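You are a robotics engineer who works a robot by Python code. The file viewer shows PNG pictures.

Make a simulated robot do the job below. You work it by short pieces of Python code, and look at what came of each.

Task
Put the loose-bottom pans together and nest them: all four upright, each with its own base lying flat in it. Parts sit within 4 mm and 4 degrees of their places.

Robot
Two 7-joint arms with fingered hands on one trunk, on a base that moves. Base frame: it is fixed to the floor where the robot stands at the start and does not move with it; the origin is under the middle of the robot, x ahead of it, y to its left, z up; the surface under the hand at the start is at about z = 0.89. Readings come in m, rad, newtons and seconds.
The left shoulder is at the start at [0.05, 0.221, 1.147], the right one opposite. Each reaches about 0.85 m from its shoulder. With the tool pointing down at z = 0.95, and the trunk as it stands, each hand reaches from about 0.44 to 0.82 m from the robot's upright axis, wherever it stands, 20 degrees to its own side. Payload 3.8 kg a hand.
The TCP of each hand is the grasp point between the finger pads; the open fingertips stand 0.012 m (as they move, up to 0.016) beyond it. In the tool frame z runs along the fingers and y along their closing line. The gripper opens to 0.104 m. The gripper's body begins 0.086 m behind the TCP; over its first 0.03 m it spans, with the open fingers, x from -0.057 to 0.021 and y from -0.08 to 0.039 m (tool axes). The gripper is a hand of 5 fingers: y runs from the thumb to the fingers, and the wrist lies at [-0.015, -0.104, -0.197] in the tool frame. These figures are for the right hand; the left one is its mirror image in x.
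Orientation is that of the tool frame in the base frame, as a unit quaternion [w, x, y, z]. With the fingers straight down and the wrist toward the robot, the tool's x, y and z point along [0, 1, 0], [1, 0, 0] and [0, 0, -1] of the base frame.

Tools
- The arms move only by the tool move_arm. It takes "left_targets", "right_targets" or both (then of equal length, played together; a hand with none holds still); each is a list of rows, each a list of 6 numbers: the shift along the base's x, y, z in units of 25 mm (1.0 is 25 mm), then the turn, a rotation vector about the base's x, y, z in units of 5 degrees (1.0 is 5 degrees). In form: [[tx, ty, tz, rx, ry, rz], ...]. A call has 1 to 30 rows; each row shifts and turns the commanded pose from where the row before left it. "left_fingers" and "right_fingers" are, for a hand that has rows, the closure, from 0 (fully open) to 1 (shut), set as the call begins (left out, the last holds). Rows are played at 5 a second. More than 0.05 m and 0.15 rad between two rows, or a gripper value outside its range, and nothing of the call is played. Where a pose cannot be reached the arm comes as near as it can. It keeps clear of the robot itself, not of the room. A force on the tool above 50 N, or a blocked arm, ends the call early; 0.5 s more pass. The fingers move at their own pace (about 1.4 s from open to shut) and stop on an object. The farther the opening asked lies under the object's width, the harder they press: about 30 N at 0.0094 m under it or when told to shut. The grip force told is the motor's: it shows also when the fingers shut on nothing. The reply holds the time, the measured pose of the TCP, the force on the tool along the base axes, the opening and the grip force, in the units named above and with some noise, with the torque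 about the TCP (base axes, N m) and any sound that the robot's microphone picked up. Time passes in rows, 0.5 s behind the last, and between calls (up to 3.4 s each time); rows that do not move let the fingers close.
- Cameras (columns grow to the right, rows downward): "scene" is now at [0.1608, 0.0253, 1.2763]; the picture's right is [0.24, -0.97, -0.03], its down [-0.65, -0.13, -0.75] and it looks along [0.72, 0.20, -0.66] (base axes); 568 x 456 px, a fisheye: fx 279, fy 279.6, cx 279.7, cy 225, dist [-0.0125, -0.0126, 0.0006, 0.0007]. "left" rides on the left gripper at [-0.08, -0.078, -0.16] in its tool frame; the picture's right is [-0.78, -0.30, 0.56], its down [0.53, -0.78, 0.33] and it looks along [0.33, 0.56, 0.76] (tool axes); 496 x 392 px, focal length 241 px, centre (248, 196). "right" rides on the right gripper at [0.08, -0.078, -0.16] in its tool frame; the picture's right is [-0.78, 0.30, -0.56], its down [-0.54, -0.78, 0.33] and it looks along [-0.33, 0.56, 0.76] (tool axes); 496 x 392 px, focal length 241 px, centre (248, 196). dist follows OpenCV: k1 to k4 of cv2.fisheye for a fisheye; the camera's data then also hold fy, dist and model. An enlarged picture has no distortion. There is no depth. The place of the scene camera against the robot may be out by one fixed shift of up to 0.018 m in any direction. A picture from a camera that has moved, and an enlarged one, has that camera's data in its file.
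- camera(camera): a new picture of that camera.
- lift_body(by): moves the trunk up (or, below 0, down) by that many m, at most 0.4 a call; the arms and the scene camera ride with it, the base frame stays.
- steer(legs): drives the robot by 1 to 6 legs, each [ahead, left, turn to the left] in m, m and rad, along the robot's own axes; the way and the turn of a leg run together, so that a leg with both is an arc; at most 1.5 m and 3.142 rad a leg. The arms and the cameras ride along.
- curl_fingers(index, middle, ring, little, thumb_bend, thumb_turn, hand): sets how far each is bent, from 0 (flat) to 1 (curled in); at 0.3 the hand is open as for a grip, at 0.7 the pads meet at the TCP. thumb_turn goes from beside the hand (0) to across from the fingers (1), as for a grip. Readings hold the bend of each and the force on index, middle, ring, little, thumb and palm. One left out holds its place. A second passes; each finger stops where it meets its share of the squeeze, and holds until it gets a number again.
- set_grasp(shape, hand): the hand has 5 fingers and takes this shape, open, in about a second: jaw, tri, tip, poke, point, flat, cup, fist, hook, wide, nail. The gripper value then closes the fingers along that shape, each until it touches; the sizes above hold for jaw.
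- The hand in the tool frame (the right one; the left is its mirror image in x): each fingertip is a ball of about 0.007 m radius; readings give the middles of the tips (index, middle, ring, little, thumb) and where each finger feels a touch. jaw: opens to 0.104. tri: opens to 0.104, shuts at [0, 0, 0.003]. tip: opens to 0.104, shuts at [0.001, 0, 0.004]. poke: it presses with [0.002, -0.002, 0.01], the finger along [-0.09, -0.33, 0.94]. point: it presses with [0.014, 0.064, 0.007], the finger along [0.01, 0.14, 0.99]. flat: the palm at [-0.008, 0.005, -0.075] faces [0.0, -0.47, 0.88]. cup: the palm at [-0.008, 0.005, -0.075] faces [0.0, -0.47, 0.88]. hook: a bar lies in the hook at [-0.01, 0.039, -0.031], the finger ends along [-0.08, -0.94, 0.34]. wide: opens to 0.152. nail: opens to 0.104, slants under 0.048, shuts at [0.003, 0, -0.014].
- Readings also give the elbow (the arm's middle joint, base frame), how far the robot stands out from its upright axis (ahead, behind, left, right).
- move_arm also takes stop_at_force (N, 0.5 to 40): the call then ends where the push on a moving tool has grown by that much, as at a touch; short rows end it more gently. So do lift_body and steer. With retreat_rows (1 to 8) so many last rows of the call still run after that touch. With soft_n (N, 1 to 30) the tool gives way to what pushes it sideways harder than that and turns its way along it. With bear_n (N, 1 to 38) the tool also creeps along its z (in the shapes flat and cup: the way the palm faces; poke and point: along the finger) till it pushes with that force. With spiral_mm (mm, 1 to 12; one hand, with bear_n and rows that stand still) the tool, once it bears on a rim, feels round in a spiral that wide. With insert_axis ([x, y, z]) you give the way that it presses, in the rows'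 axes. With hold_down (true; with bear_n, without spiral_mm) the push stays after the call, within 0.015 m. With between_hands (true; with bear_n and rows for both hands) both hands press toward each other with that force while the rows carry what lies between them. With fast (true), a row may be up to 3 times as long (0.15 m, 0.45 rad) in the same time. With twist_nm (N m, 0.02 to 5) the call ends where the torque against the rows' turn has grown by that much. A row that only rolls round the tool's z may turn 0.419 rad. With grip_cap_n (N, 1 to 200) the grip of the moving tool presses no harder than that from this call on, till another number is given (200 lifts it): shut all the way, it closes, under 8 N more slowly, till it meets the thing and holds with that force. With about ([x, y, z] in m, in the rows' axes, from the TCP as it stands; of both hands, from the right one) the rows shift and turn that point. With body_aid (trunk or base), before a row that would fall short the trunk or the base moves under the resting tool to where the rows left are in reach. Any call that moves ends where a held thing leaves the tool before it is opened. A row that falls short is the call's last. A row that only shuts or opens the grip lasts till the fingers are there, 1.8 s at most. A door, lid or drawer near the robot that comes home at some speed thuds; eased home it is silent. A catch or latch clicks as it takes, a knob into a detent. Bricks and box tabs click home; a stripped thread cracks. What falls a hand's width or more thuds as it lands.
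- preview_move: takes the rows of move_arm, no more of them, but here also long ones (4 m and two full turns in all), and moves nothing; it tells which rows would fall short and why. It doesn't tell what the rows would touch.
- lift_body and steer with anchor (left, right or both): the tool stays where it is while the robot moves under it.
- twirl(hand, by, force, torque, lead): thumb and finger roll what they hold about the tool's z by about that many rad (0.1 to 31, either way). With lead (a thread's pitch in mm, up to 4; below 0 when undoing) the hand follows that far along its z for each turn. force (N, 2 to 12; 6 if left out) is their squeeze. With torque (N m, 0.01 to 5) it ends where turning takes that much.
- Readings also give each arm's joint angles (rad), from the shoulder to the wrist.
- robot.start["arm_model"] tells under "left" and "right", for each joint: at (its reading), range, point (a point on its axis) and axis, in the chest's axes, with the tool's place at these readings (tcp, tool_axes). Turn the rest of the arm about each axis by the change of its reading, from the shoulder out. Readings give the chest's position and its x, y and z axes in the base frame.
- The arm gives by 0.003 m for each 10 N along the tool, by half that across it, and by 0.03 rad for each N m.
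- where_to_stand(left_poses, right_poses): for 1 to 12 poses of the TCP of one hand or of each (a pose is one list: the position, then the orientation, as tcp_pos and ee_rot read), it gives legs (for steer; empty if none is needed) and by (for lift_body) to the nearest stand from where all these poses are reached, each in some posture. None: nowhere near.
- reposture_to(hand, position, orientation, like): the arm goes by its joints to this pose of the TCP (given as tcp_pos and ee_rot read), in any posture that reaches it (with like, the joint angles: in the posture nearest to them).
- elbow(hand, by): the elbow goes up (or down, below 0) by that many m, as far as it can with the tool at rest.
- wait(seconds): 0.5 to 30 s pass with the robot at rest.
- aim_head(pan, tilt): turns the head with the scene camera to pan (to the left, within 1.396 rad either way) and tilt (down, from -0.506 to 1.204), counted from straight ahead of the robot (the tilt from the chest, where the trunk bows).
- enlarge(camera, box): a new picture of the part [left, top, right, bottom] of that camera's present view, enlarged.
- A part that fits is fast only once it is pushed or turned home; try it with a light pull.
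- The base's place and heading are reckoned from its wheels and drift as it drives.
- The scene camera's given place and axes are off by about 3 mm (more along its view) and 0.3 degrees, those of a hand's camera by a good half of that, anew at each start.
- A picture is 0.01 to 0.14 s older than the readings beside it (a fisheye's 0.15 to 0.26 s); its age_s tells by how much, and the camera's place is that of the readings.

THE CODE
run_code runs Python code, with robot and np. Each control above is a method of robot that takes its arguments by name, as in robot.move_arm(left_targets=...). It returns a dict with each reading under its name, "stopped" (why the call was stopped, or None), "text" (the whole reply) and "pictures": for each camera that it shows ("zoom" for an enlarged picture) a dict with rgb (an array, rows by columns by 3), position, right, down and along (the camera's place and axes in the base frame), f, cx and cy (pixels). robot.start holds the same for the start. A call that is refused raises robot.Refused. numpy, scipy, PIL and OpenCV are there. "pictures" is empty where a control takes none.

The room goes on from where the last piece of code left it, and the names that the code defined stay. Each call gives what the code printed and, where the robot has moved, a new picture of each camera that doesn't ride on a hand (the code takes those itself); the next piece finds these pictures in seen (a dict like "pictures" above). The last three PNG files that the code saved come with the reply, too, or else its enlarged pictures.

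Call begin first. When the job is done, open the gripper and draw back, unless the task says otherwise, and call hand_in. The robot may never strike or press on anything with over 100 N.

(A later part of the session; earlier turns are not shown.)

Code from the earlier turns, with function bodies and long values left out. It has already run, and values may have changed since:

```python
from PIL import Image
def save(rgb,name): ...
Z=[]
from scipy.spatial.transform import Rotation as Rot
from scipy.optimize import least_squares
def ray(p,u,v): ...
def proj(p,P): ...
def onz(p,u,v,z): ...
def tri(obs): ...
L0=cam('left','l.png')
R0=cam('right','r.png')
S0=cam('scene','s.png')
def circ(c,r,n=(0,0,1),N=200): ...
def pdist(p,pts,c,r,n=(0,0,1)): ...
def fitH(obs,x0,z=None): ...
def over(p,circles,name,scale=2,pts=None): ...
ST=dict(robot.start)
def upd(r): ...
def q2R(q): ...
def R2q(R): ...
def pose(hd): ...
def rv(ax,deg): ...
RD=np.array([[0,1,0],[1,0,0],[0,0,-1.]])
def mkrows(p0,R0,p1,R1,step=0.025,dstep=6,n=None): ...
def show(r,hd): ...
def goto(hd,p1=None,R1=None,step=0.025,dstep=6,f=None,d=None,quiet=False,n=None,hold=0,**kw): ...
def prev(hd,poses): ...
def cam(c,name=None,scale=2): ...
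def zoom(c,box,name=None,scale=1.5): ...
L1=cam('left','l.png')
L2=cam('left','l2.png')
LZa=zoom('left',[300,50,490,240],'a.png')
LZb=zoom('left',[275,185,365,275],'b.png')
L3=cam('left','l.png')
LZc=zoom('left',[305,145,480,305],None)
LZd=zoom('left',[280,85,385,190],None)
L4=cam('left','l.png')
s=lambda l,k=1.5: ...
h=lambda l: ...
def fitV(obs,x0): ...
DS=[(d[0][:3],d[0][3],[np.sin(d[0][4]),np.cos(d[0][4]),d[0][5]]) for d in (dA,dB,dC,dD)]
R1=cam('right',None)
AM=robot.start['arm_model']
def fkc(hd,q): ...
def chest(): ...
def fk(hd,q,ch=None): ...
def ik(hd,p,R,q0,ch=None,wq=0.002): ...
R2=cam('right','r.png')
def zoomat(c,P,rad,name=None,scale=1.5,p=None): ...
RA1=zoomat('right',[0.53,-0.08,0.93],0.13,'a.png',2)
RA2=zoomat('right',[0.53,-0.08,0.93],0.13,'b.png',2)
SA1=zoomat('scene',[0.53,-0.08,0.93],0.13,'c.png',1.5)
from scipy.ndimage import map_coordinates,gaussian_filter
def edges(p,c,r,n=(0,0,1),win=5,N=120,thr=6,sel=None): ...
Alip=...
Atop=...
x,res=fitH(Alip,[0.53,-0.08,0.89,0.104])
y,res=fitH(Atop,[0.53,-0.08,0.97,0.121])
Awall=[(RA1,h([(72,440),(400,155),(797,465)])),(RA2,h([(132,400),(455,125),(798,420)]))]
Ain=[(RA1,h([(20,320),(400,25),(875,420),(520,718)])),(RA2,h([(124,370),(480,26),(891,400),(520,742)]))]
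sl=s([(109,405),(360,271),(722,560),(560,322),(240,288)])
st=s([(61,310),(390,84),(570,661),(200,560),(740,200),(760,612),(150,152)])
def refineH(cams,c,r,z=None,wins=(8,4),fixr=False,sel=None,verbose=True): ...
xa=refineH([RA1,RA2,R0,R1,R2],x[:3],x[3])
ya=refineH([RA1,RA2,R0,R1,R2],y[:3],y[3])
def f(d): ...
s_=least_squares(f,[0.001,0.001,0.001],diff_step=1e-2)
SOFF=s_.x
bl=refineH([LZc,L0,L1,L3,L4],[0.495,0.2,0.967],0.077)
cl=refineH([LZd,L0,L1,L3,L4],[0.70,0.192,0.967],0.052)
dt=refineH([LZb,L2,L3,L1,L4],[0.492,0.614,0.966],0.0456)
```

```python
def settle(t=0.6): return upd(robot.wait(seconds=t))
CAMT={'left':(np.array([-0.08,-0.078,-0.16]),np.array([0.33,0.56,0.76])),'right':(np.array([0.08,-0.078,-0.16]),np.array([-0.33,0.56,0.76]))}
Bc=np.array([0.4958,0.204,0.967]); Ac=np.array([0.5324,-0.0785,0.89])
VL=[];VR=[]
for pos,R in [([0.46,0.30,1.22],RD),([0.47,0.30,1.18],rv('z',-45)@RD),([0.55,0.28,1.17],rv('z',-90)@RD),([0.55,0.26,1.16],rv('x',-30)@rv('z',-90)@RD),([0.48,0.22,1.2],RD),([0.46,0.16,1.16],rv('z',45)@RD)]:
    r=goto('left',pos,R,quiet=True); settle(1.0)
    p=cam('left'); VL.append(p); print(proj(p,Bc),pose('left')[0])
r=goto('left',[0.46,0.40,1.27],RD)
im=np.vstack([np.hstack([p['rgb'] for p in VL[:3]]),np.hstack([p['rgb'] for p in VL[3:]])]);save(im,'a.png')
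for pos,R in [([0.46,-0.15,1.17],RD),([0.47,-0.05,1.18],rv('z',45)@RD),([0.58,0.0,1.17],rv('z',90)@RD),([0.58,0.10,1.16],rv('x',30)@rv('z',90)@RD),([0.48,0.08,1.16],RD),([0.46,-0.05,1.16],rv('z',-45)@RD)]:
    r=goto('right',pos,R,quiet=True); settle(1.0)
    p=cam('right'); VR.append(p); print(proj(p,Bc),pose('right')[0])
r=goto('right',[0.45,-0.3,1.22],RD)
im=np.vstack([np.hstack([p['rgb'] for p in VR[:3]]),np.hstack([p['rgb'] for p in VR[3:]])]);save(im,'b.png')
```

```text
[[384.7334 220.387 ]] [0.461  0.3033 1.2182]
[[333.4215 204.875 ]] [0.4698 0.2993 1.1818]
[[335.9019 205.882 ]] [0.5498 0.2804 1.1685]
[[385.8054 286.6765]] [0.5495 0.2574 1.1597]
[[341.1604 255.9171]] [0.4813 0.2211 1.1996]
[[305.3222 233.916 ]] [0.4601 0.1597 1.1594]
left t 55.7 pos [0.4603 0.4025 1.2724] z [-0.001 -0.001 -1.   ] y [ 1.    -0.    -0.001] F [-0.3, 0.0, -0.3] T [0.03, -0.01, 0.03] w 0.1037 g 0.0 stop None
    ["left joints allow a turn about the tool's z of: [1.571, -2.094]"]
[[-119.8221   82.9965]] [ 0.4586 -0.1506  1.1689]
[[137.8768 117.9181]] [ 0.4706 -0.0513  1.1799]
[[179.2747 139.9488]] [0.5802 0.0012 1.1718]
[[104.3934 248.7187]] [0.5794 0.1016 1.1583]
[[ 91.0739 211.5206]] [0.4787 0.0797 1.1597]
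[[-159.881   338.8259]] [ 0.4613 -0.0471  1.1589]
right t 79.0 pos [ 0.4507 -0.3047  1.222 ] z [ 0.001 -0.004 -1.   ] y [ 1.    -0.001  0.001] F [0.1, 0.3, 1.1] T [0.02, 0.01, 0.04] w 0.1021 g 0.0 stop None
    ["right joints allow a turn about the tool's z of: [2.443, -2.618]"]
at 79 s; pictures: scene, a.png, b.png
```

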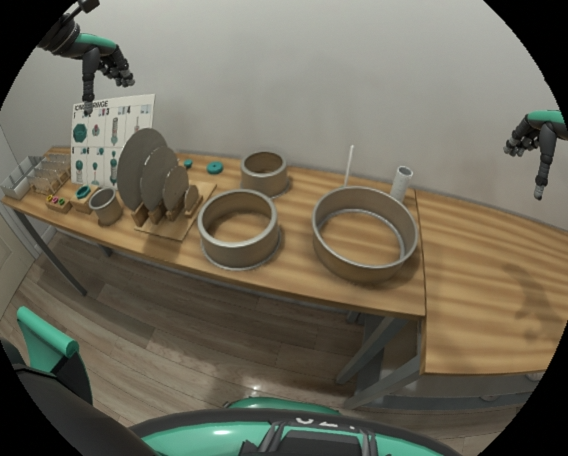

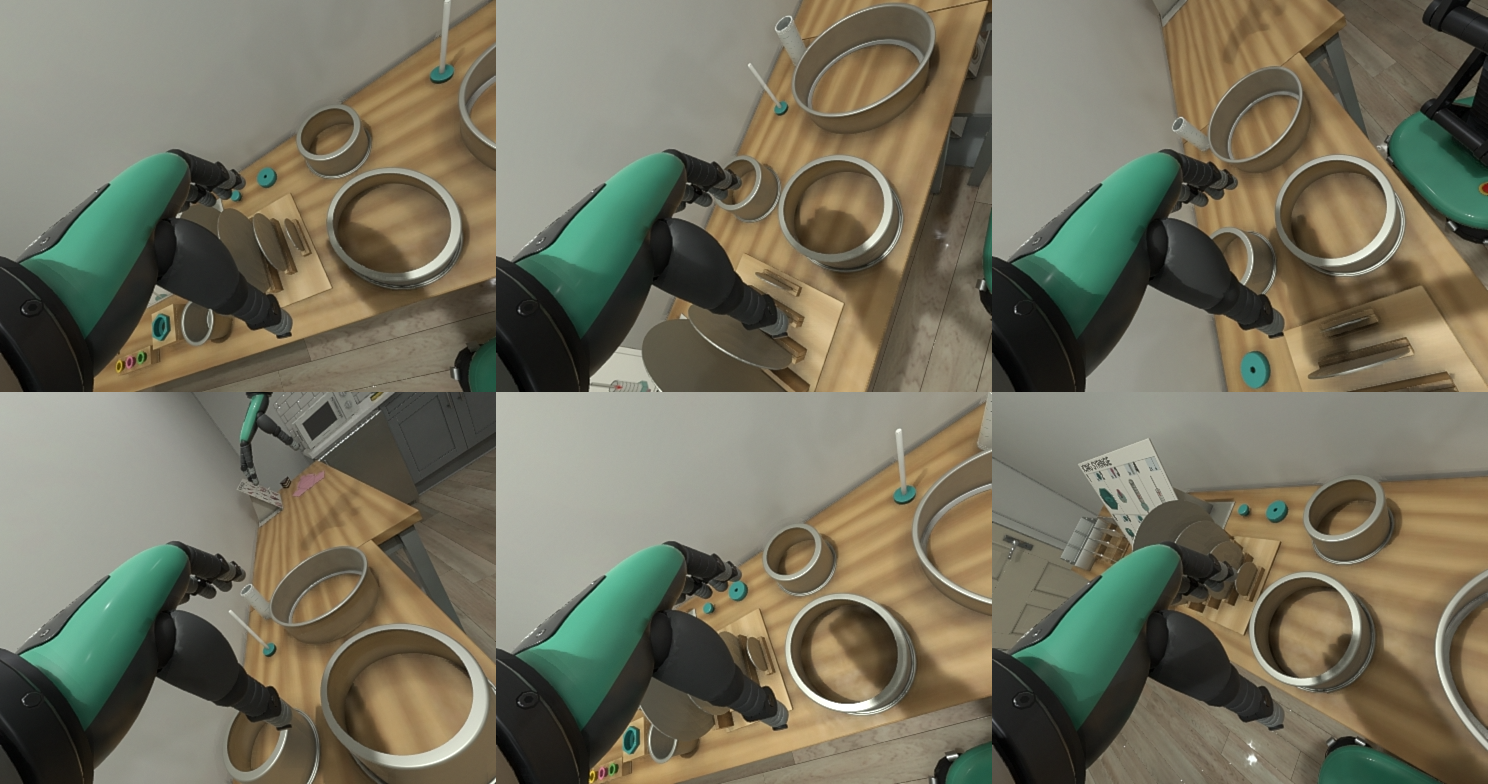

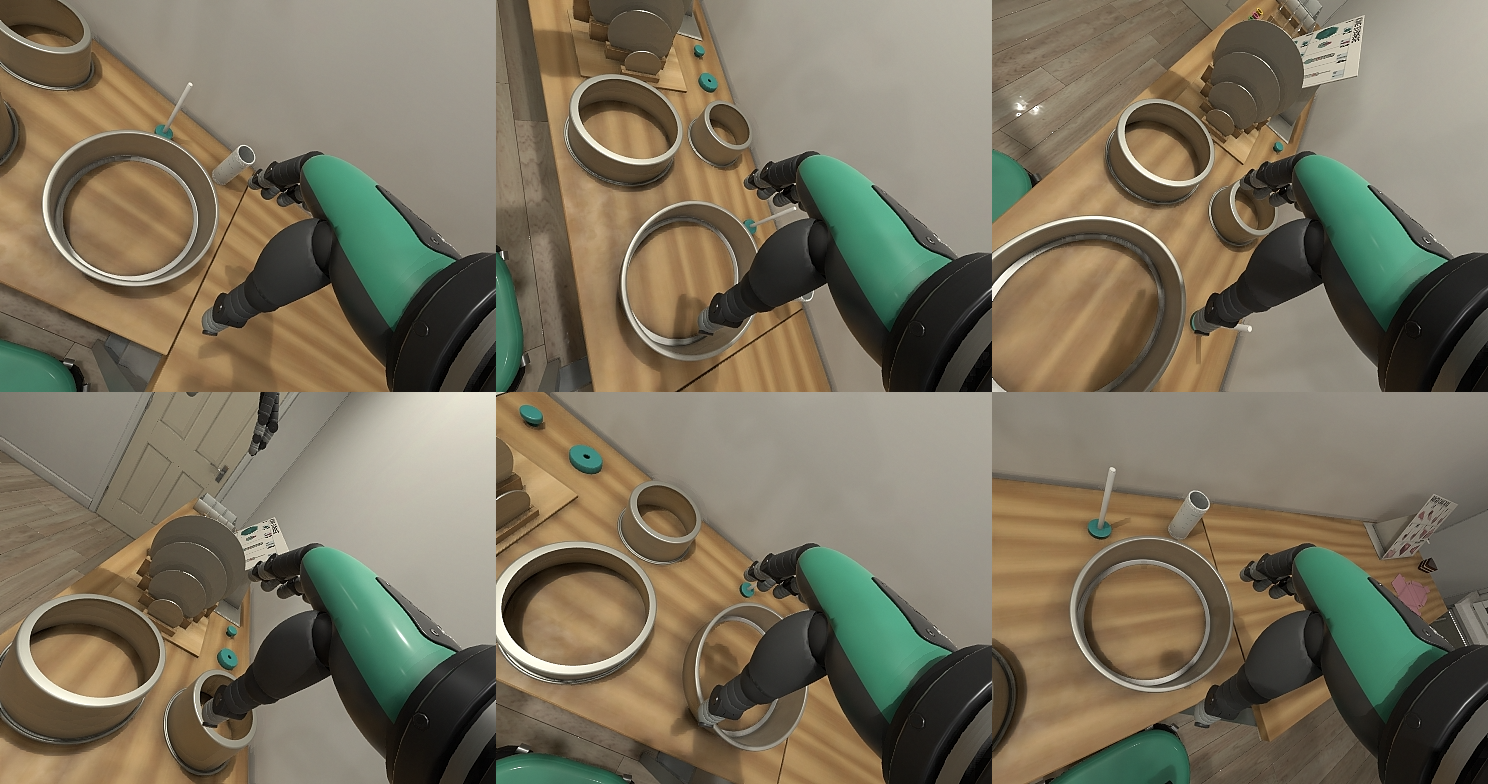

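```python
def adj(p,x,world=None):
    p=dict(p); M=np.c_[p['right'],p['down'],p['along']]
    p['position']=p['position']+M@x[:3]+(0 if world is None else world)
    M=M@Rot.from_rotvec(x[3:6]).as_matrix(); p['right'],p['down'],p['along']=M.T; return p
def pd2(p,pts,c,r,n=(0,0,1)):
    q=proj(p,circ(c,r,n,240)); i=np.linalg.norm(q[None]-pts[:,None],axis=2).argmin(1)
    t=q[(i+1)%240]-q[i-1]; t/=np.linalg.norm(t,axis=1)[:,None]; e=pts-q[i]
    return e[:,0]*t[:,1]-e[:,1]*t[:,0]
pdist=lambda p,pts,c,r,n=(0,0,1): pd2(p,np.asarray(pts,float),c,r,n)
SS=[cam('scene')]
SS.append(zoomat('scene',Bc-[0,0,0.03],0.12)); SS.append(zoomat('scene',[0.702,0.195,0.94],0.09)); SS.append(zoomat('scene',Ac+[0,0,0.04],0.14))
views=[(0,p) for p in VL+[L0,L1,L2,LZb]]+[(1,p) for p in VR+[R0,R1,R2,RA1]]+[(2,p) for p in SS[1:]+Z[1:]+[S0]]
C0=np.array([[0.5324,-0.0785,0.890,0.1036],[0.5324,-0.0785,0.965,0.1214],[0.4958,0.204,0.967,0.078],[0.702,0.195,0.967,0.0525],[0.4928,0.6147,0.966,0.0455]])
X=np.r_[np.zeros(18),SOFF,C0.ravel()]
def unpack(X): return X[:18].reshape(3,6),X[18:21],X[21:].reshape(-1,4)
for it,w in enumerate([8,5,3]):
    E,W_,C_=unpack(X); obs=[]
    for k,p in views:
        pa=adj(p,E[k],W_ if k==2 else None)
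        for j,c in enumerate(C_):
            e=edges(pa,c[:3],c[3],win=max(2,w*p['f']/500),N=50,thr=12)
            if len(e)>15: obs.append((k,p,j,e))
    def f(X):
        E,W_,C_=unpack(X)
        return np.concatenate([pd2(adj(p,E[k],W_ if k==2 else None),e,C_[j,:3],C_[j,3])/p['f']*300 for k,p,j,e in obs]+[E[:,:3].ravel()/0.003*0.5,E[:,3:].ravel()/0.004*0.5,(C_[0,:2]-C_[1,:2])*3000])
    s_=least_squares(f,X,loss='cauchy',f_scale=0.4,x_scale=0.001,max_nfev=15); X=s_.x
    print(np.mean(abs(s_.fun)<0.5)); print(*unpack(X),sep='\n')
CE,CW,CC=unpack(X)
```

```text
0.6206668867613073
[[ 0.0009  0.0016  0.0058  0.0011  0.0038  0.0021]
 [-0.001   0.0005 -0.     -0.0026  0.006   0.0045]
 [ 0.0003  0.001  -0.0017  0.0004  0.0001  0.0038]]
[-0.0022  0.007  -0.0052]
[[ 0.5325 -0.0795  0.8906  0.1036]
 [ 0.5328 -0.0795  0.9643  0.1215]
 [ 0.4977  0.2045  0.9657  0.0776]
 [ 0.7029  0.1939  0.9656  0.0522]
 [ 0.4949  0.6157  0.961   0.0455]]
0.677491961414791
[[ 0.0006  0.0014  0.006   0.0007  0.0044  0.0019]
 [-0.0013  0.0006 -0.     -0.0023  0.0067  0.0048]
 [ 0.0005  0.003  -0.0015  0.0008  0.0004  0.0034]]
[-0.0011  0.0075 -0.0039]
[[ 0.5326 -0.0794  0.8907  0.1034]
 [ 0.5327 -0.0794  0.9646  0.1215]
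 [ 0.4977  0.2045  0.9657  0.0776]
 [ 0.703   0.1939  0.9656  0.0522]
 [ 0.4947  0.6153  0.9615  0.0453]]
0.6723254324151186
[[ 0.0008  0.0015  0.0061  0.0009  0.0044  0.0018]
 [-0.0014  0.0007  0.     -0.0022  0.0066  0.0047]
 [ 0.0005  0.0019 -0.0014  0.0003  0.0001  0.0037]]
[-0.0018  0.0072 -0.0044]
[[ 0.5326 -0.0795  0.8904  0.1034]
 [ 0.5327 -0.0795  0.9646  0.1215]
 [ 0.4977  0.2044  0.9656  0.0776]
 [ 0.7029  0.1939  0.9656  0.0522]
 [ 0.4948  0.6153  0.9612  0.0453]]
at 79 s; pictures: 089_zoom.png, 091_zoom.png, 093_zoom.png
```

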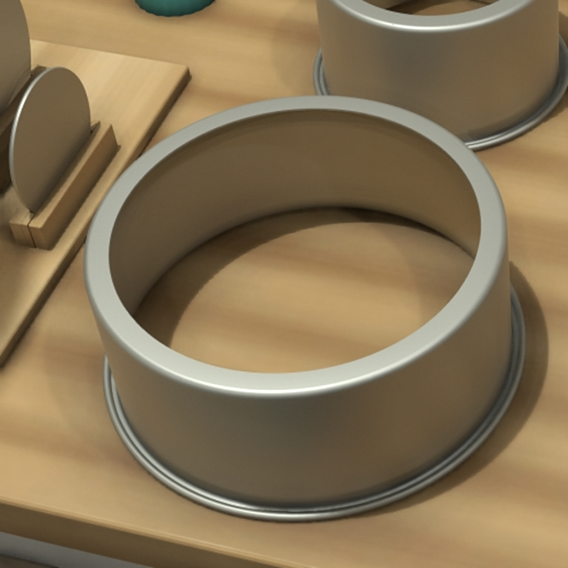

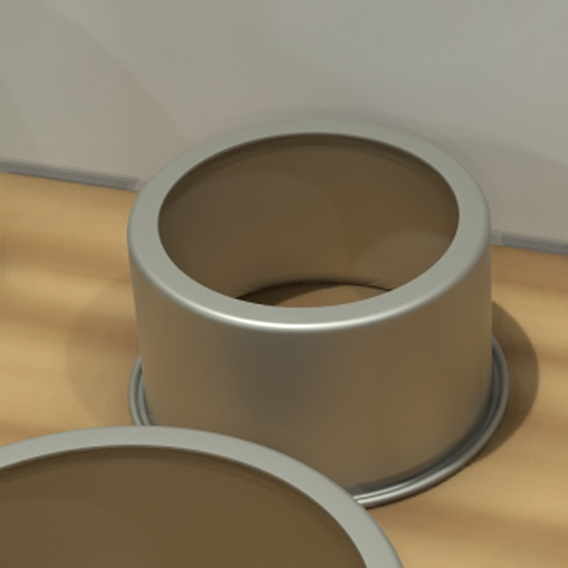

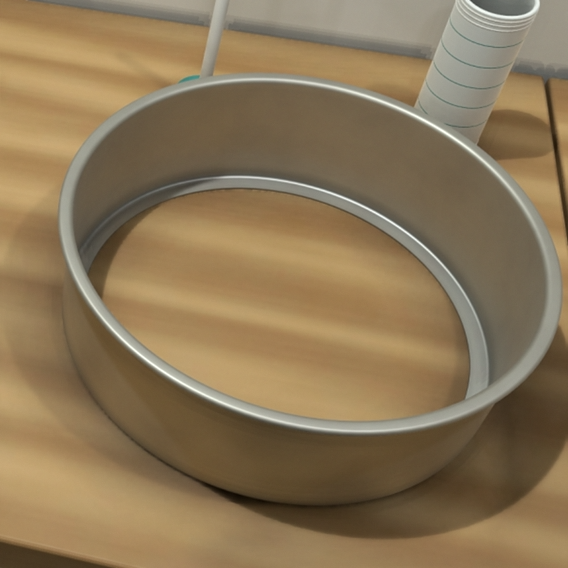

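```python
KI={'left':0,'right':1,'scene':2}
def fix(c,p): k=KI[c]; return adj(p,CE[k],CW if k==2 else None)
def savep(p,name,scale): 
    if name: Image.fromarray(p['rgb']).resize((int(p['rgb'].shape[1]*scale),int(p['rgb'].shape[0]*scale)),Image.LANCZOS).save(name)
def cam(c,name=None,scale=2):
    p=fix(c,robot.camera(camera=c)['pictures'][c]); savep(p,name,scale); return p
def zoom(c,box,name=None,scale=1.5):
    p=fix(c,robot.enlarge(camera=c,box=[int(b) for b in box])['pictures']['zoom']); savep(p,name,scale); return p
def refineN(cams,c,r,n,wins=(8,4),fixr=True,thr=8,sel=None,verbose=True,pn=1.0):
    n0=np.array(n,float)/np.linalg.norm(n); a=np.cross(n0,[0.3,0.5,0.8]);a/=np.linalg.norm(a);b=np.cross(n0,a)
    nn=lambda x:(n0+a*x[4]*10+b*x[5]*10)/np.linalg.norm(n0+a*x[4]*10+b*x[5]*10)
    x=np.r_[c,r,0,0]
    for w in wins:
        obs=[(p,edges(p,x[:3],x[3],nn(x),win=max(2,w*p['f']/500),thr=thr,sel=sel)) for p in cams]; obs=[o for o in obs if len(o[1])>3]
        def f(x): return np.r_[np.concatenate([pd2(p,e,x[:3],x[3],nn(x))/p['f']*300 for p,e in obs]),(x[3]-r)*(1e5 if fixr else 1),x[4:]*pn]
        s_=least_squares(f,x,loss='cauchy',f_scale=0.5,x_scale=0.001); x=s_.x
    if verbose: print(x[:4],nn(x),'n',[len(o[1]) for o in obs],'inl',np.mean(abs(s_.fun)<0.5).round(2))
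    return x[:3],x[3],nn(x)
SR=zoomat('scene',[0.565,0.42,1.0],0.135)
vs=[fix('left',p) for p in (LZa,L1,L2,L3,VL[1])]+[fix('right',p) for p in (VR[2],VR[3])]+[SR,fix('scene',Z[0])]
DS2=[]
for d,rr in zip(DS,[0.1115,0.0861,0.0607,0.0353]):
    DS2.append(refineN(vs,d[0]+[0.002,0,-0.005],rr,[0.045,1,0],wins=(10,6,4),fixr=False,pn=300))
over(vs[0],DS2,'a.png',1.5); over(SR,DS2,'b.png',1.5)
TZ=0.889
def iks(hd,p,R,seeds=None):
    out=[]
    for q0 in seeds or [[1.2,0.9,-0.3,1.8,1.2,-1.6,0.4],[0.5,0.5,-0.3,1.5,0,-1,0],[1.2,0.9,-0.8,1.8,-1.5,1.4,-2],[1,0.5,0,1.6,-1.2,-1,0],[1,0.5,0,1.6,1.2,1,2]]:
        q,e=ik(hd,np.array(p),R,np.array(q0,float))
        rg=np.array(AM[hd]['range']); m=np.minimum(q-rg[:,0],rg[:,1]-q).min()
        if e<0.002 and not any(np.abs(q-o[0]).max()<0.7 for o in out): out.append((q.round(2),round(m,2)))
    return out
for phi in (0,30,60,90):
    R=rv('y',-phi)@rv('z',87.4)@RD; p=DS2[0][0]-R[:,2]*0.07; print('rack',phi,iks('left',p,R))
for psi in (0,30,60,90):
  for th in (20,50):
    R=rv('z',psi)@rv('x',-(90-th))@rv('z',90)@RD; p=Ac+[0,0,0.055]-R[:,2]*0.07; print('ins',psi,th,iks('left',p,R))
```

```text
[0.5715 0.4796 1.0066 0.1131] [ 0.0512  0.9986 -0.0117] n [100, 68, 88, 23, 34, 69, 67, 87, 67] inl 0.55
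[0.569  0.4356 0.9827 0.0868] [0.063  0.9979 0.0129] n [101, 91, 94, 45, 65, 70, 42, 68, 68] inl 0.51
[0.5651 0.3928 0.9583 0.0609] [ 0.0644  0.9979 -0.0087] n [86, 92, 89, 92, 21, 70, 65, 94, 74] inl 0.51
[0.5627 0.3519 0.933  0.036 ] [0.0582 0.9981 0.0216] n [104, 84, 106, 120, 91, 88, 85, 115, 110] inl 0.42
rack 0 [(array([ 1.47,  0.87, -1.37,  1.13,  0.81, -1.74,  1.7 ]), np.float64(0.27)), (array([ 1.03,  0.05,  0.44,  1.13, -0.94, -1.68,  0.88]), np.float64(0.32)), (array([ 1.73,  0.87, -1.81,  1.13, -2.07,  1.62, -1.36]), np.float64(0.39))]
rack 30 [(array([ 0.53,  1.07, -0.39,  1.79,  0.37, -1.57,  1.99]), np.float64(0.43)), (array([ 0.49,  0.17,  0.33,  1.79, -0.42, -1.55,  1.18]), np.float64(0.45)), (array([ 1.34,  1.32, -1.42,  1.79, -2.48,  1.41, -0.86]), np.float64(0.38)), (array([ 2.25, -0.22,  2.5 ,  1.79,  2.29,  0.03,  2.48]), np.float64(0.07))]
rack 60 [(array([-0.  ,  0.23,  0.35,  2.02, -0.28, -0.98,  1.71]), np.float64(0.49))]
rack 90 [(array([ 0.04, -0.23,  0.66,  1.78,  0.51, -0.06,  0.83]), np.float64(0.17)), (array([ 0.05, -0.24,  0.67,  1.78, -2.47,  0.07, -2.49]), np.float64(0.16)), (array([-0.25,  0.52,  0.09,  1.78,  1.99,  0.68,  0.08]), np.float64(0.73))]
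ins 0 20 [(array([ 0.94,  0.44, -0.97,  1.32,  1.39, -1.3 ,  2.2 ]), np.float64(0.71)), (array([ 1.15,  0.52, -1.31,  1.32, -1.5 ,  1.12, -0.93]), np.float64(0.89))]
ins 0 50 [(array([ 1.24,  0.2 , -1.2 ,  1.21,  1.17, -1.66,  2.48]), np.float64(0.35)), (array([ 1.52,  0.25, -1.64,  1.21, -1.58,  1.42, -0.61]), np.float64(0.59))]
ins 30 20 [(array([ 0.36,  0.09, -0.42,  1.78,  0.53, -1.54,  2.64]), np.float64(0.36)), (array([ 1.02,  0.65, -1.3 ,  1.78, -2.05,  0.99,  0.03]), np.float64(0.73))]
ins 30 50 [(array([ 0.93,  0.08, -0.84,  1.4 ,  0.74, -1.91,  2.98]), np.float64(0.02)), (array([ 1.53,  0.28, -1.66,  1.4 , -1.62,  1.4 ,  0.08]), np.float64(0.61))]
ins 60 20 [(array([ 0.07, -0.29, -0.45,  1.91, -0.18, -1.49,  2.98]), np.float64(0.02)), (array([ 1.21,  0.5 , -1.6 ,  1.91,  0.68, -1.15, -2.1 ]), np.float64(0.6)), (array([ 1.16,  0.5 , -1.55,  1.91, -2.48,  1.18,  1.01]), np.float64(0.38))]
ins 60 50 [(array([ 1.55,  0.2 , -1.68,  1.43, -1.64,  1.4 ,  0.71]), np.float64(0.6))]
ins 90 20 [(array([ 1.33,  0.13, -1.74,  1.68,  0.7 , -1.45, -1.45]), np.float64(0.53)), (array([ 1.41,  0.11, -1.81,  1.68, -2.38,  1.4 ,  1.75]), np.float64(0.49)), (array([ 0.26, -0.27, -0.77,  1.68,  2.71,  1.6 ,  0.69]), np.float64(0.13))]
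ins 90 50 [(array([ 1.47,  0.05, -1.6 ,  1.29,  1.41, -1.49, -1.89]), np.float64(0.45)), (array([ 1.55,  0.05, -1.69,  1.29, -1.64,  1.42,  1.26]), np.float64(0.45))]
at 79 s; pictures: a.png, b.png
```

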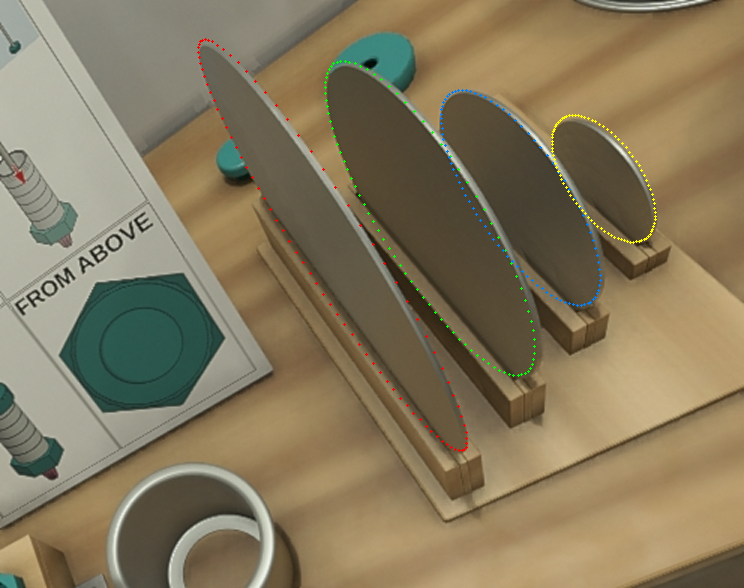

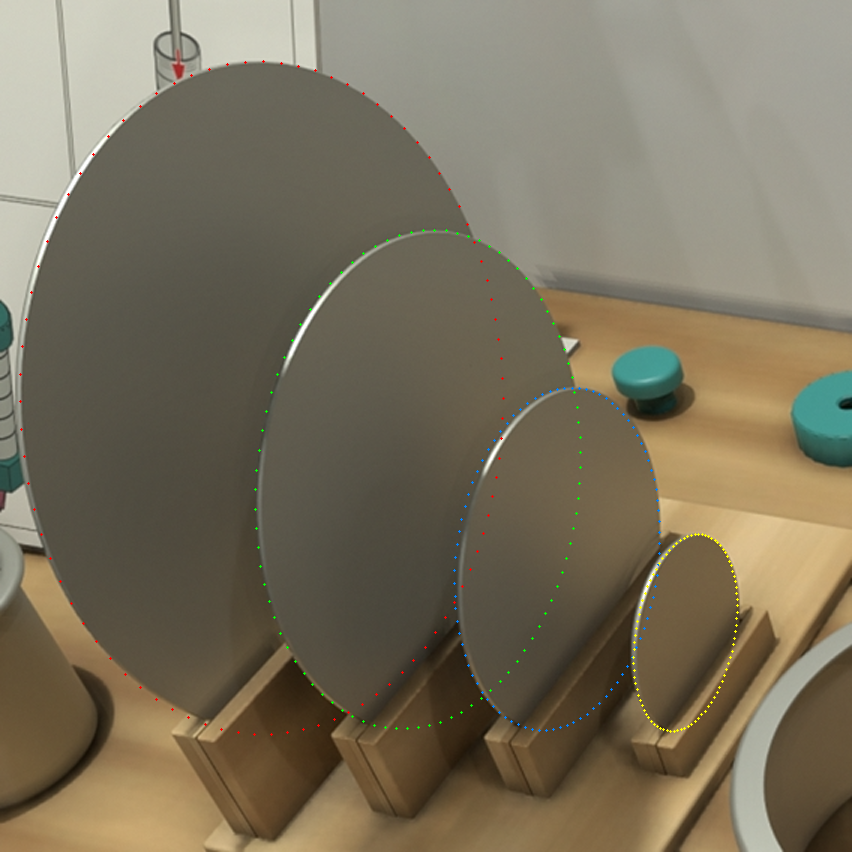

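```python
DA=np.array([0.5712,0.4792,1.008]); DB=np.array([0.5685,0.436,0.983]); DC=np.array([0.5655,0.393,0.958]); DD=np.array([0.5627,0.351,0.933])
RDISC={'A':0.112,'B':0.0865,'C':0.061,'D':0.0357}
Rg=rv('z',-3.5)@rv('y',-30)@rv('z',90)@RD
pg=DA-Rg[:,2]*0.077
pre=pg-Rg[:,2]*0.07
print(pg,pre)
prev('left',[(pre+[0,0,0.04],Rg),(pg,Rg)])
r=goto('left',pre+[0,0,0.04],Rg,f=0.55)
r=goto('left',pre,Rg); settle()
print(ST['left_joint angles'],ST['left_fingertips'])
La=cam('left'); over(La,[(DA,0.112,Rg[:,1]),(DB,0.0865,Rg[:,1])],'a.png',2,pts=np.array([pose('left')[0],pg]))
zoomat('scene',pg+[0,0,0.05],0.15,'b.png');
```

```text
[0.5328 0.4816 1.0747] [0.4978 0.4837 1.1353]
6 every row is in reach
left fingertips at the last pose, as now bent (base frame): [[0.542, 0.537, 1.074], [0.528, 0.538, 1.065], [0.511, 0.54, 1.06], [0.488, 0.539, 1.069], [0.529, 0.42, 1.072]]
left t 82.6 pos [0.4977 0.4827 1.1743] z [ 0.493 -0.032 -0.87 ] y [ 0.061  0.998 -0.003] F [-0.1, -0.4, 0.1] T [-0.02, 0.0, -0.04] w 0.0472 g 0.1 stop None
    ["left joints allow a turn about the tool's z of: [1.396, -1.222]"]
left t 83.5 pos [0.4968 0.481  1.1362] z [ 0.501 -0.031 -0.865] y [0.062 0.998 0.   ] F [-0.1, 0.4, -0.1] T [0.02, -0.03, 0.0] w 0.0472 g 0.2 stop None
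    ["left joints allow a turn about the tool's z of: [1.396, -1.222]"]
[1.496, 1.482, -1.382, 1.963, 0.796, -1.504, 2.168] [[-0.0054, 0.0302, 0.0045], [0.0112, 0.0295, 0.0043], [0.027, 0.0319, 0.0007], [0.0433, 0.0337, -0.0115], [0.0004, -0.0325, 0.0026]]
at 84 s; pictures: scene, a.png, b.png
```

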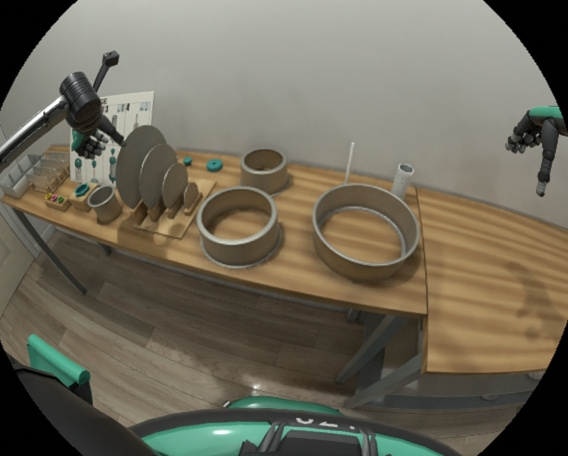

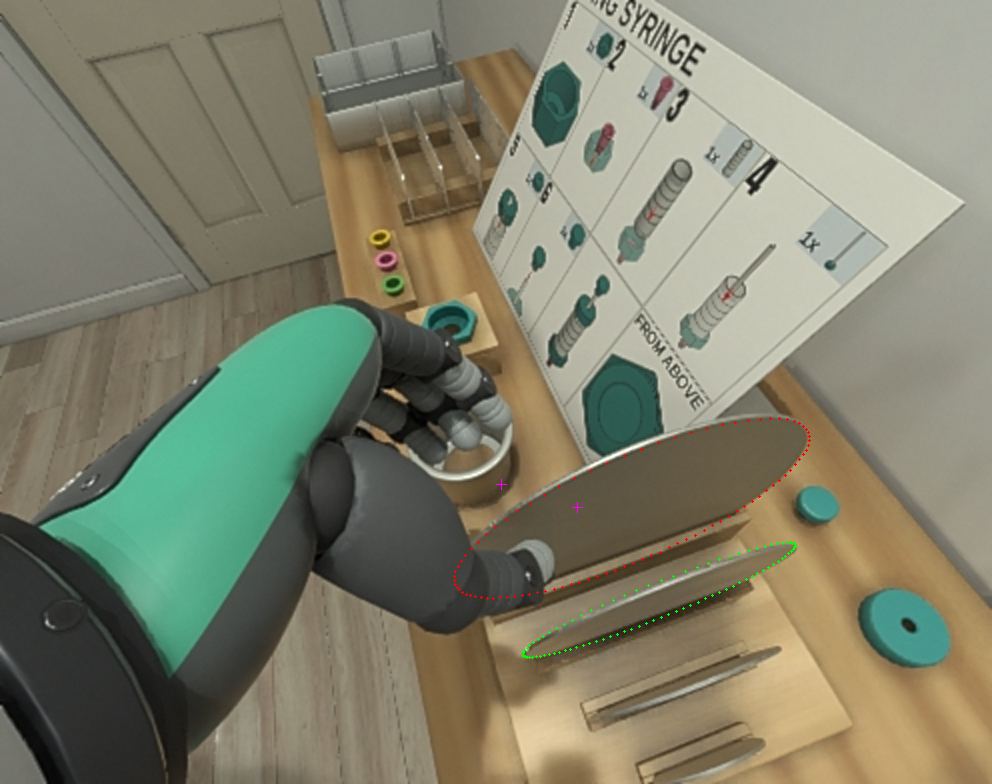

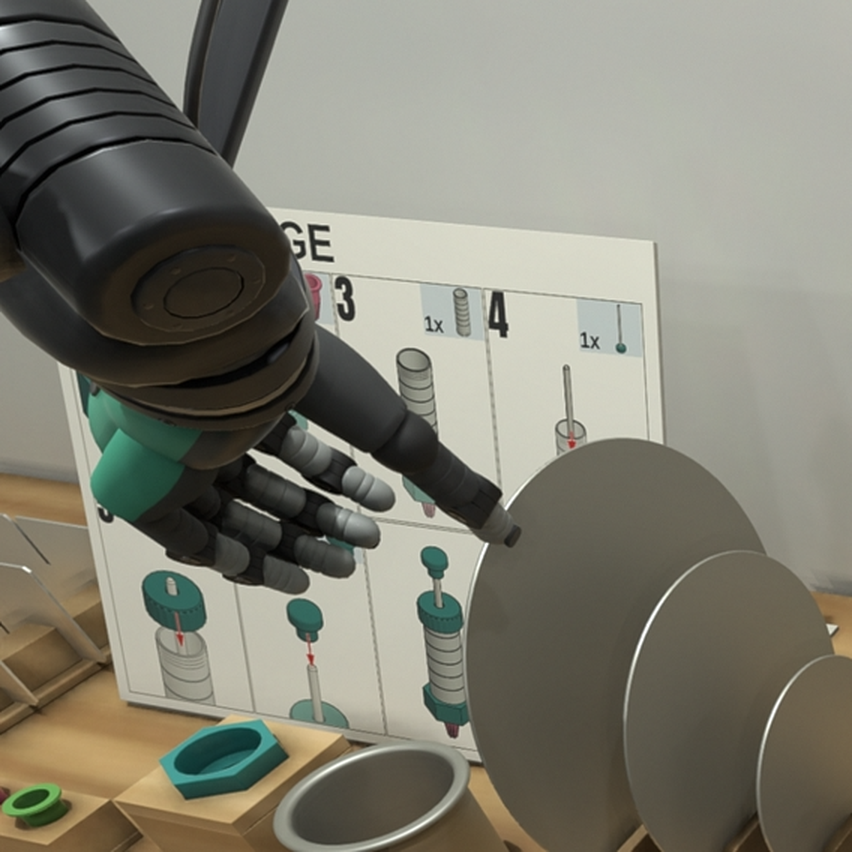

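```python
def fine(hd,p,R,**kw):
    r=goto(hd,p,R,quiet=True,**kw)
    if r['stopped']: return r
    settle(0.5)
    p0,R0=pose(hd)
    if np.linalg.norm(p0-p)>0.0008 or Rot.from_matrix(R0@R.T).magnitude()>0.008:
        kw.pop('f',None); r=goto(hd,p,R,quiet=True,**kw); 
        if r['stopped']: return r
        settle(0.5)
    show(r,hd); return r
def hand(hd):
    print(' bend',ST[hd+'_bend'],'ff',ST[hd+'_finger forces'],'tips',ST[hd+'_fingertips'])
def grip(hd,f,n=1,**kw):
    r=upd(robot.move_arm(**{hd+'_targets':[[0.]*6]*n,hd+'_fingers':f},**kw)); show(r,hd); hand(hd); return r
r=fine('left',pg,Rg,step=0.012,stop_at_force=5)
if not r['stopped']:
    grip('left',0.85); grip('left',1.0,4)
La=cam('left'); over(La,[(DA,0.112,Rg[:,1]),(DB,0.0865,Rg[:,1])],'a.png',2)
```

```text
left t 88.9 pos [0.5326 0.4821 1.075 ] z [ 0.501 -0.031 -0.865] y [0.062 0.998 0.   ] F [-0.3, -0.2, 0.3] T [-0.01, -0.02, 0.0] w 0.0472 g 0.1 stop None
    ["left joints allow a turn about the tool's z of: [1.396, -1.396]"]
left t 91.0 pos [0.5326 0.4822 1.075 ] z [ 0.501 -0.031 -0.865] y [0.062 0.998 0.   ] F [-0.1, 0.4, 0.9] T [0.0, 0.0, 0.0] w 0.0162 g 0.3 stop None
    ['left_mean force: [0.03, -0.18, -0.05]', 'right_mean force: [-0.05, 0.0, -0.24]', "left joints allow a turn about the tool's z of: [1.396, -1.396]"]
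 bend [0.65, 0.65, 0.64, 0.64, 0.64, 1.0] ff [0.0, 0.0, 0.0, 0.1, 0.0, 0.0] tips [[-0.006, 0.0142, 0.0039], [0.0117, 0.0145, 0.0042], [0.027, 0.0151, -0.0004], [0.0432, 0.0177, -0.0112], [0.0001, -0.0156, 0.0013]]
left t 92.8 pos [0.533  0.4821 1.0746] z [ 0.503 -0.031 -0.864] y [0.067 0.998 0.004] F [1.1, 0.5, 1.2] T [0.13, 0.05, -0.25] w 0.0001 g 30.2 stop None
    ['left_mean force: [0.16, 0.16, 0.16]', 'left_touch: [[-0.0044, -0.0004, 0.0034], [0.0103, 0.0005, 0.0037], [0.0281, -0.0007, 0.0008], [0.0434, -0.0015, -0.0125], [-0.0006, -0.0019, 0.0022]]', 'right_mean force: [0.14, -0.03, -0.22]', "left joints allow a turn about the tool's z of: [1.396, -1.396]"]
 bend [0.71, 0.71, 0.71, 0.71, 0.7, 1.0] ff [11.9, 6.9, 4.6, 3.2, 26.4, 0.1] tips [[-0.004, 0.0052, 0.0033], [0.0117, 0.0044, 0.0044], [0.0281, 0.0038, -0.0004], [0.0422, 0.0036, -0.0124], [-0.0006, -0.0061, 0.0017]]
at 93 s; pictures: scene, a.png
```

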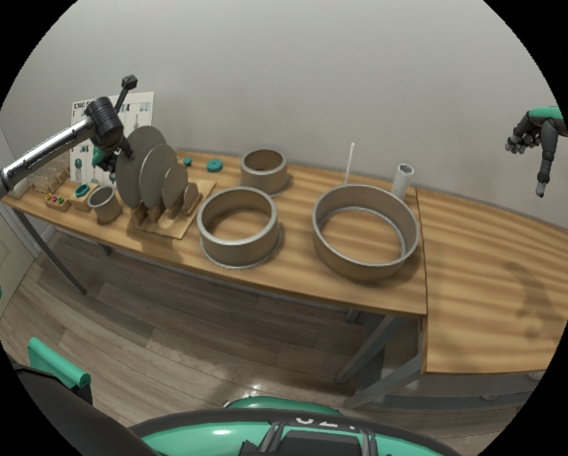

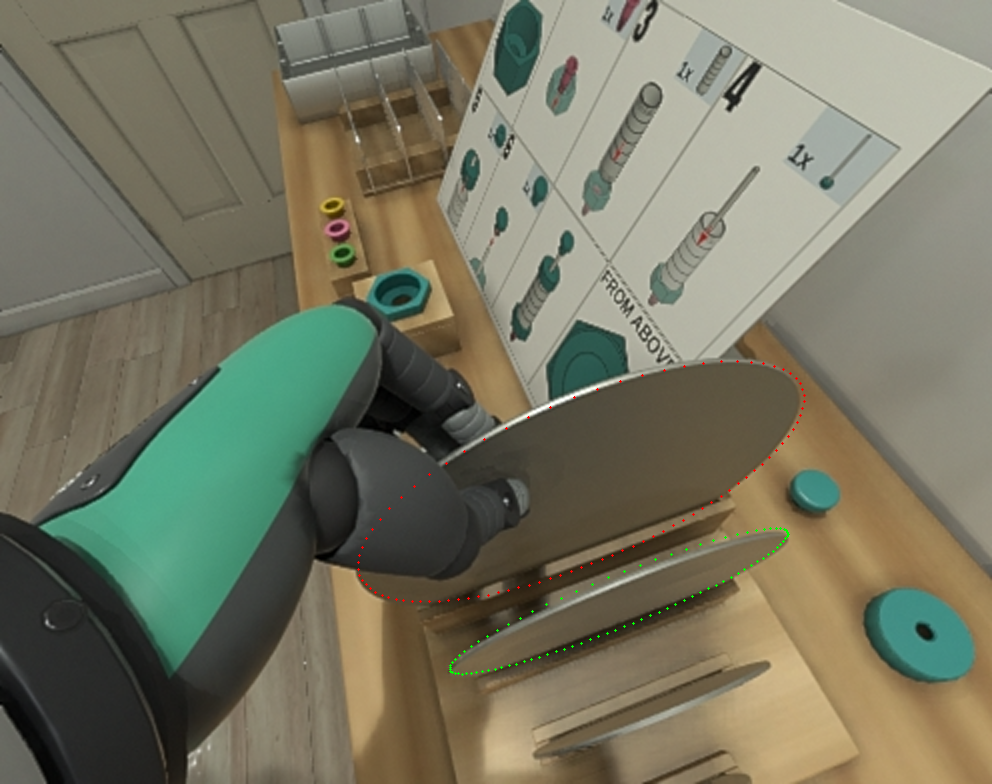

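```python
r=goto('left',pg+[0,0,0.02],Rg,step=0.005,stop_at_force=10,hold=2); hand('left')
r=goto('left',pg+[0,0,0.07],Rg,step=0.008,stop_at_force=10,hold=3); hand('left')
La=cam('left'); over(La,[(DA+[0,0,0.07],0.112,Rg[:,1]),(DB,0.0865,Rg[:,1])],'a.png',2)
zoomat('scene',DA+[0,-0.03,0.03],0.17,'b.png');
```

```text
left t 95.0 pos [0.5312 0.4807 1.094 ] z [ 0.496 -0.029 -0.868] y [ 0.054  0.999 -0.002] F [0.4, 1.9, -4.2] T [0.18, 0.13, -0.37] w 0.0001 g 30.5 stop None
    ['left_mean force: [-0.23, 0.89, -3.7]', 'left_touch: [[-0.0032, -0.0004, 0.0035], [0.0108, -0.0006, 0.0043], [0.0281, 0.0, 0.0005], [0.0443, -0.0002, -0.0115], [0.0, -0.0017, 0.0022]]', 'right_mean force: [-0.13, 0.24, -0.36]', "left joints allow a turn about the tool's z of: [1.396, -1.396]"]
 bend [0.71, 0.71, 0.71, 0.71, 0.7, 1.0] ff [10.7, 6.8, 5.1, 5.4, 26.9, 0.1] tips [[-0.0032, 0.0045, 0.003], [0.0117, 0.0044, 0.0044], [0.0281, 0.0038, -0.0004], [0.0442, 0.0032, -0.0122], [0.0012, -0.0072, 0.0024]]
left t 97.7 pos [0.5332 0.4812 1.1469] z [ 0.496 -0.03  -0.868] y [ 0.06   0.998 -0.001] F [-0.3, 0.6, -2.2] T [0.04, 0.07, 0.02] w 0.0001 g 30.2 stop None
    ['left_mean force: [0.12, 0.42, -2.03]', 'left_touch: [[-0.0076, 0.004, 0.0042], [0.0108, -0.0016, 0.003], [0.0262, -0.0039, -0.0018], -, [-0.0012, 0.0004, 0.0018]]', 'right_mean force: [-0.13, -0.13, 0.03]', "left joints allow a turn about the tool's z of: [1.396, -1.396]"]
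 bend [0.68, 0.71, 0.72, 0.72, 0.72, 1.0] ff [17.3, 8.3, 1.3, 0.0, 26.4, 0.1] tips [[-0.0067, 0.0083, 0.0052], [0.0118, 0.0041, 0.0035], [0.0274, 0.0017, -0.0016], [0.0409, 0.0019, -0.0114], [-0.0019, -0.0043, 0.0023]]
at 98 s; pictures: scene, a.png, b.png
```

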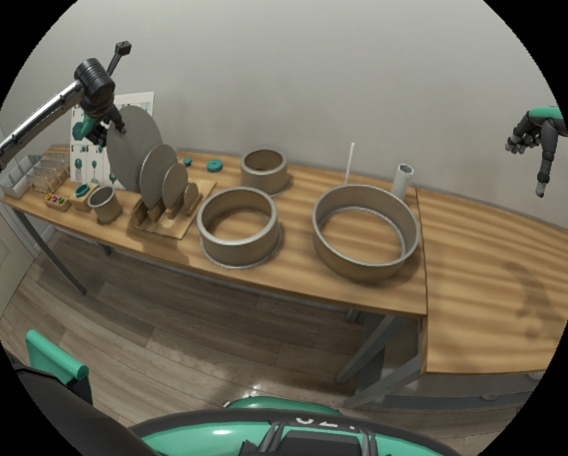

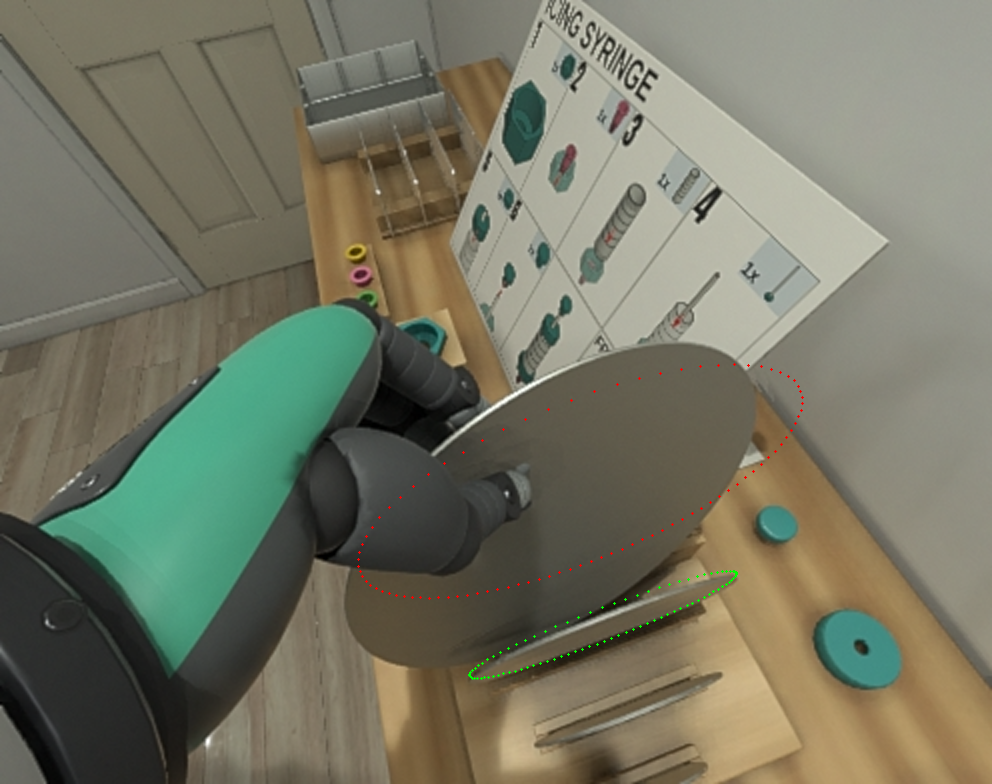

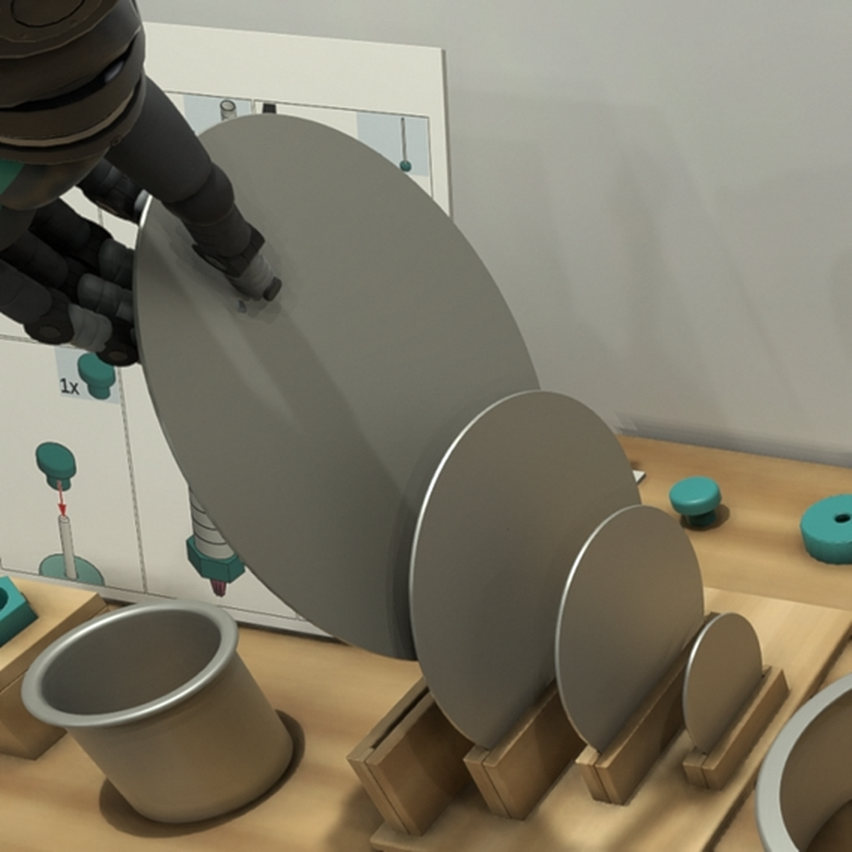

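```python
r=goto('left',pg+[-0.01,0.012,0.11],Rg,step=0.01,stop_at_force=6)
r=goto('left',pg+[-0.03,0.012,0.215],Rg,step=0.015,hold=3); hand('left'); settle()
La=cam('left','a.png')
Sa=zoomat('scene',pose('left')[0]+[0.03,-0.02,-0.06],0.15,'b.png');
```

```text
left t 99.8 pos [0.524  0.4965 1.1813] z [ 0.496 -0.03  -0.868] y [ 0.06   0.998 -0.001] F [0.1, -0.1, -1.9] T [0.03, 0.03, -0.02] w 0.0001 g 30.2 stop None
    ['left_touch: [[-0.0061, 0.0045, 0.004], [0.0134, -0.0011, 0.0026], [0.0265, -0.0028, -0.0008], -, [0.0015, 0.0009, 0.0022]]', "left joints allow a turn about the tool's z of: [1.396, -1.396]"]
left t 102.5 pos [0.5012 0.4904 1.2897] z [ 0.502 -0.029 -0.865] y [0.06  0.998 0.002] F [-0.1, 0.3, -2.3] T [0.02, 0.06, -0.02] w 0.0001 g 30.0 stop None
    ['left_mean force: [-0.29, 0.01, -2.02]', 'left_touch: [[-0.0061, 0.0034, 0.0044], [0.011, -0.0001, 0.0043], [0.0268, -0.0031, -0.0006], [0.0415, -0.0052, -0.0126], [0.0026, 0.0001, 0.0021]]', 'right_mean force: [0.21, -0.18, 0.11]', "left joints allow a turn about the tool's z of: [4.189, -1.571]"]
 bend [0.7, 0.71, 0.71, 0.72, 0.72, 1.0] ff [17.3, 8.3, 1.3, 0.4, 27.2, 0.0] tips [[-0.0045, 0.0073, 0.0042], [0.0114, 0.004, 0.0032], [0.0278, 0.0016, -0.0005], [0.0414, 0.0016, -0.0122], [0.0006, -0.0053, 0.002]]
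at 103 s; pictures: scene, a.png, b.png
```

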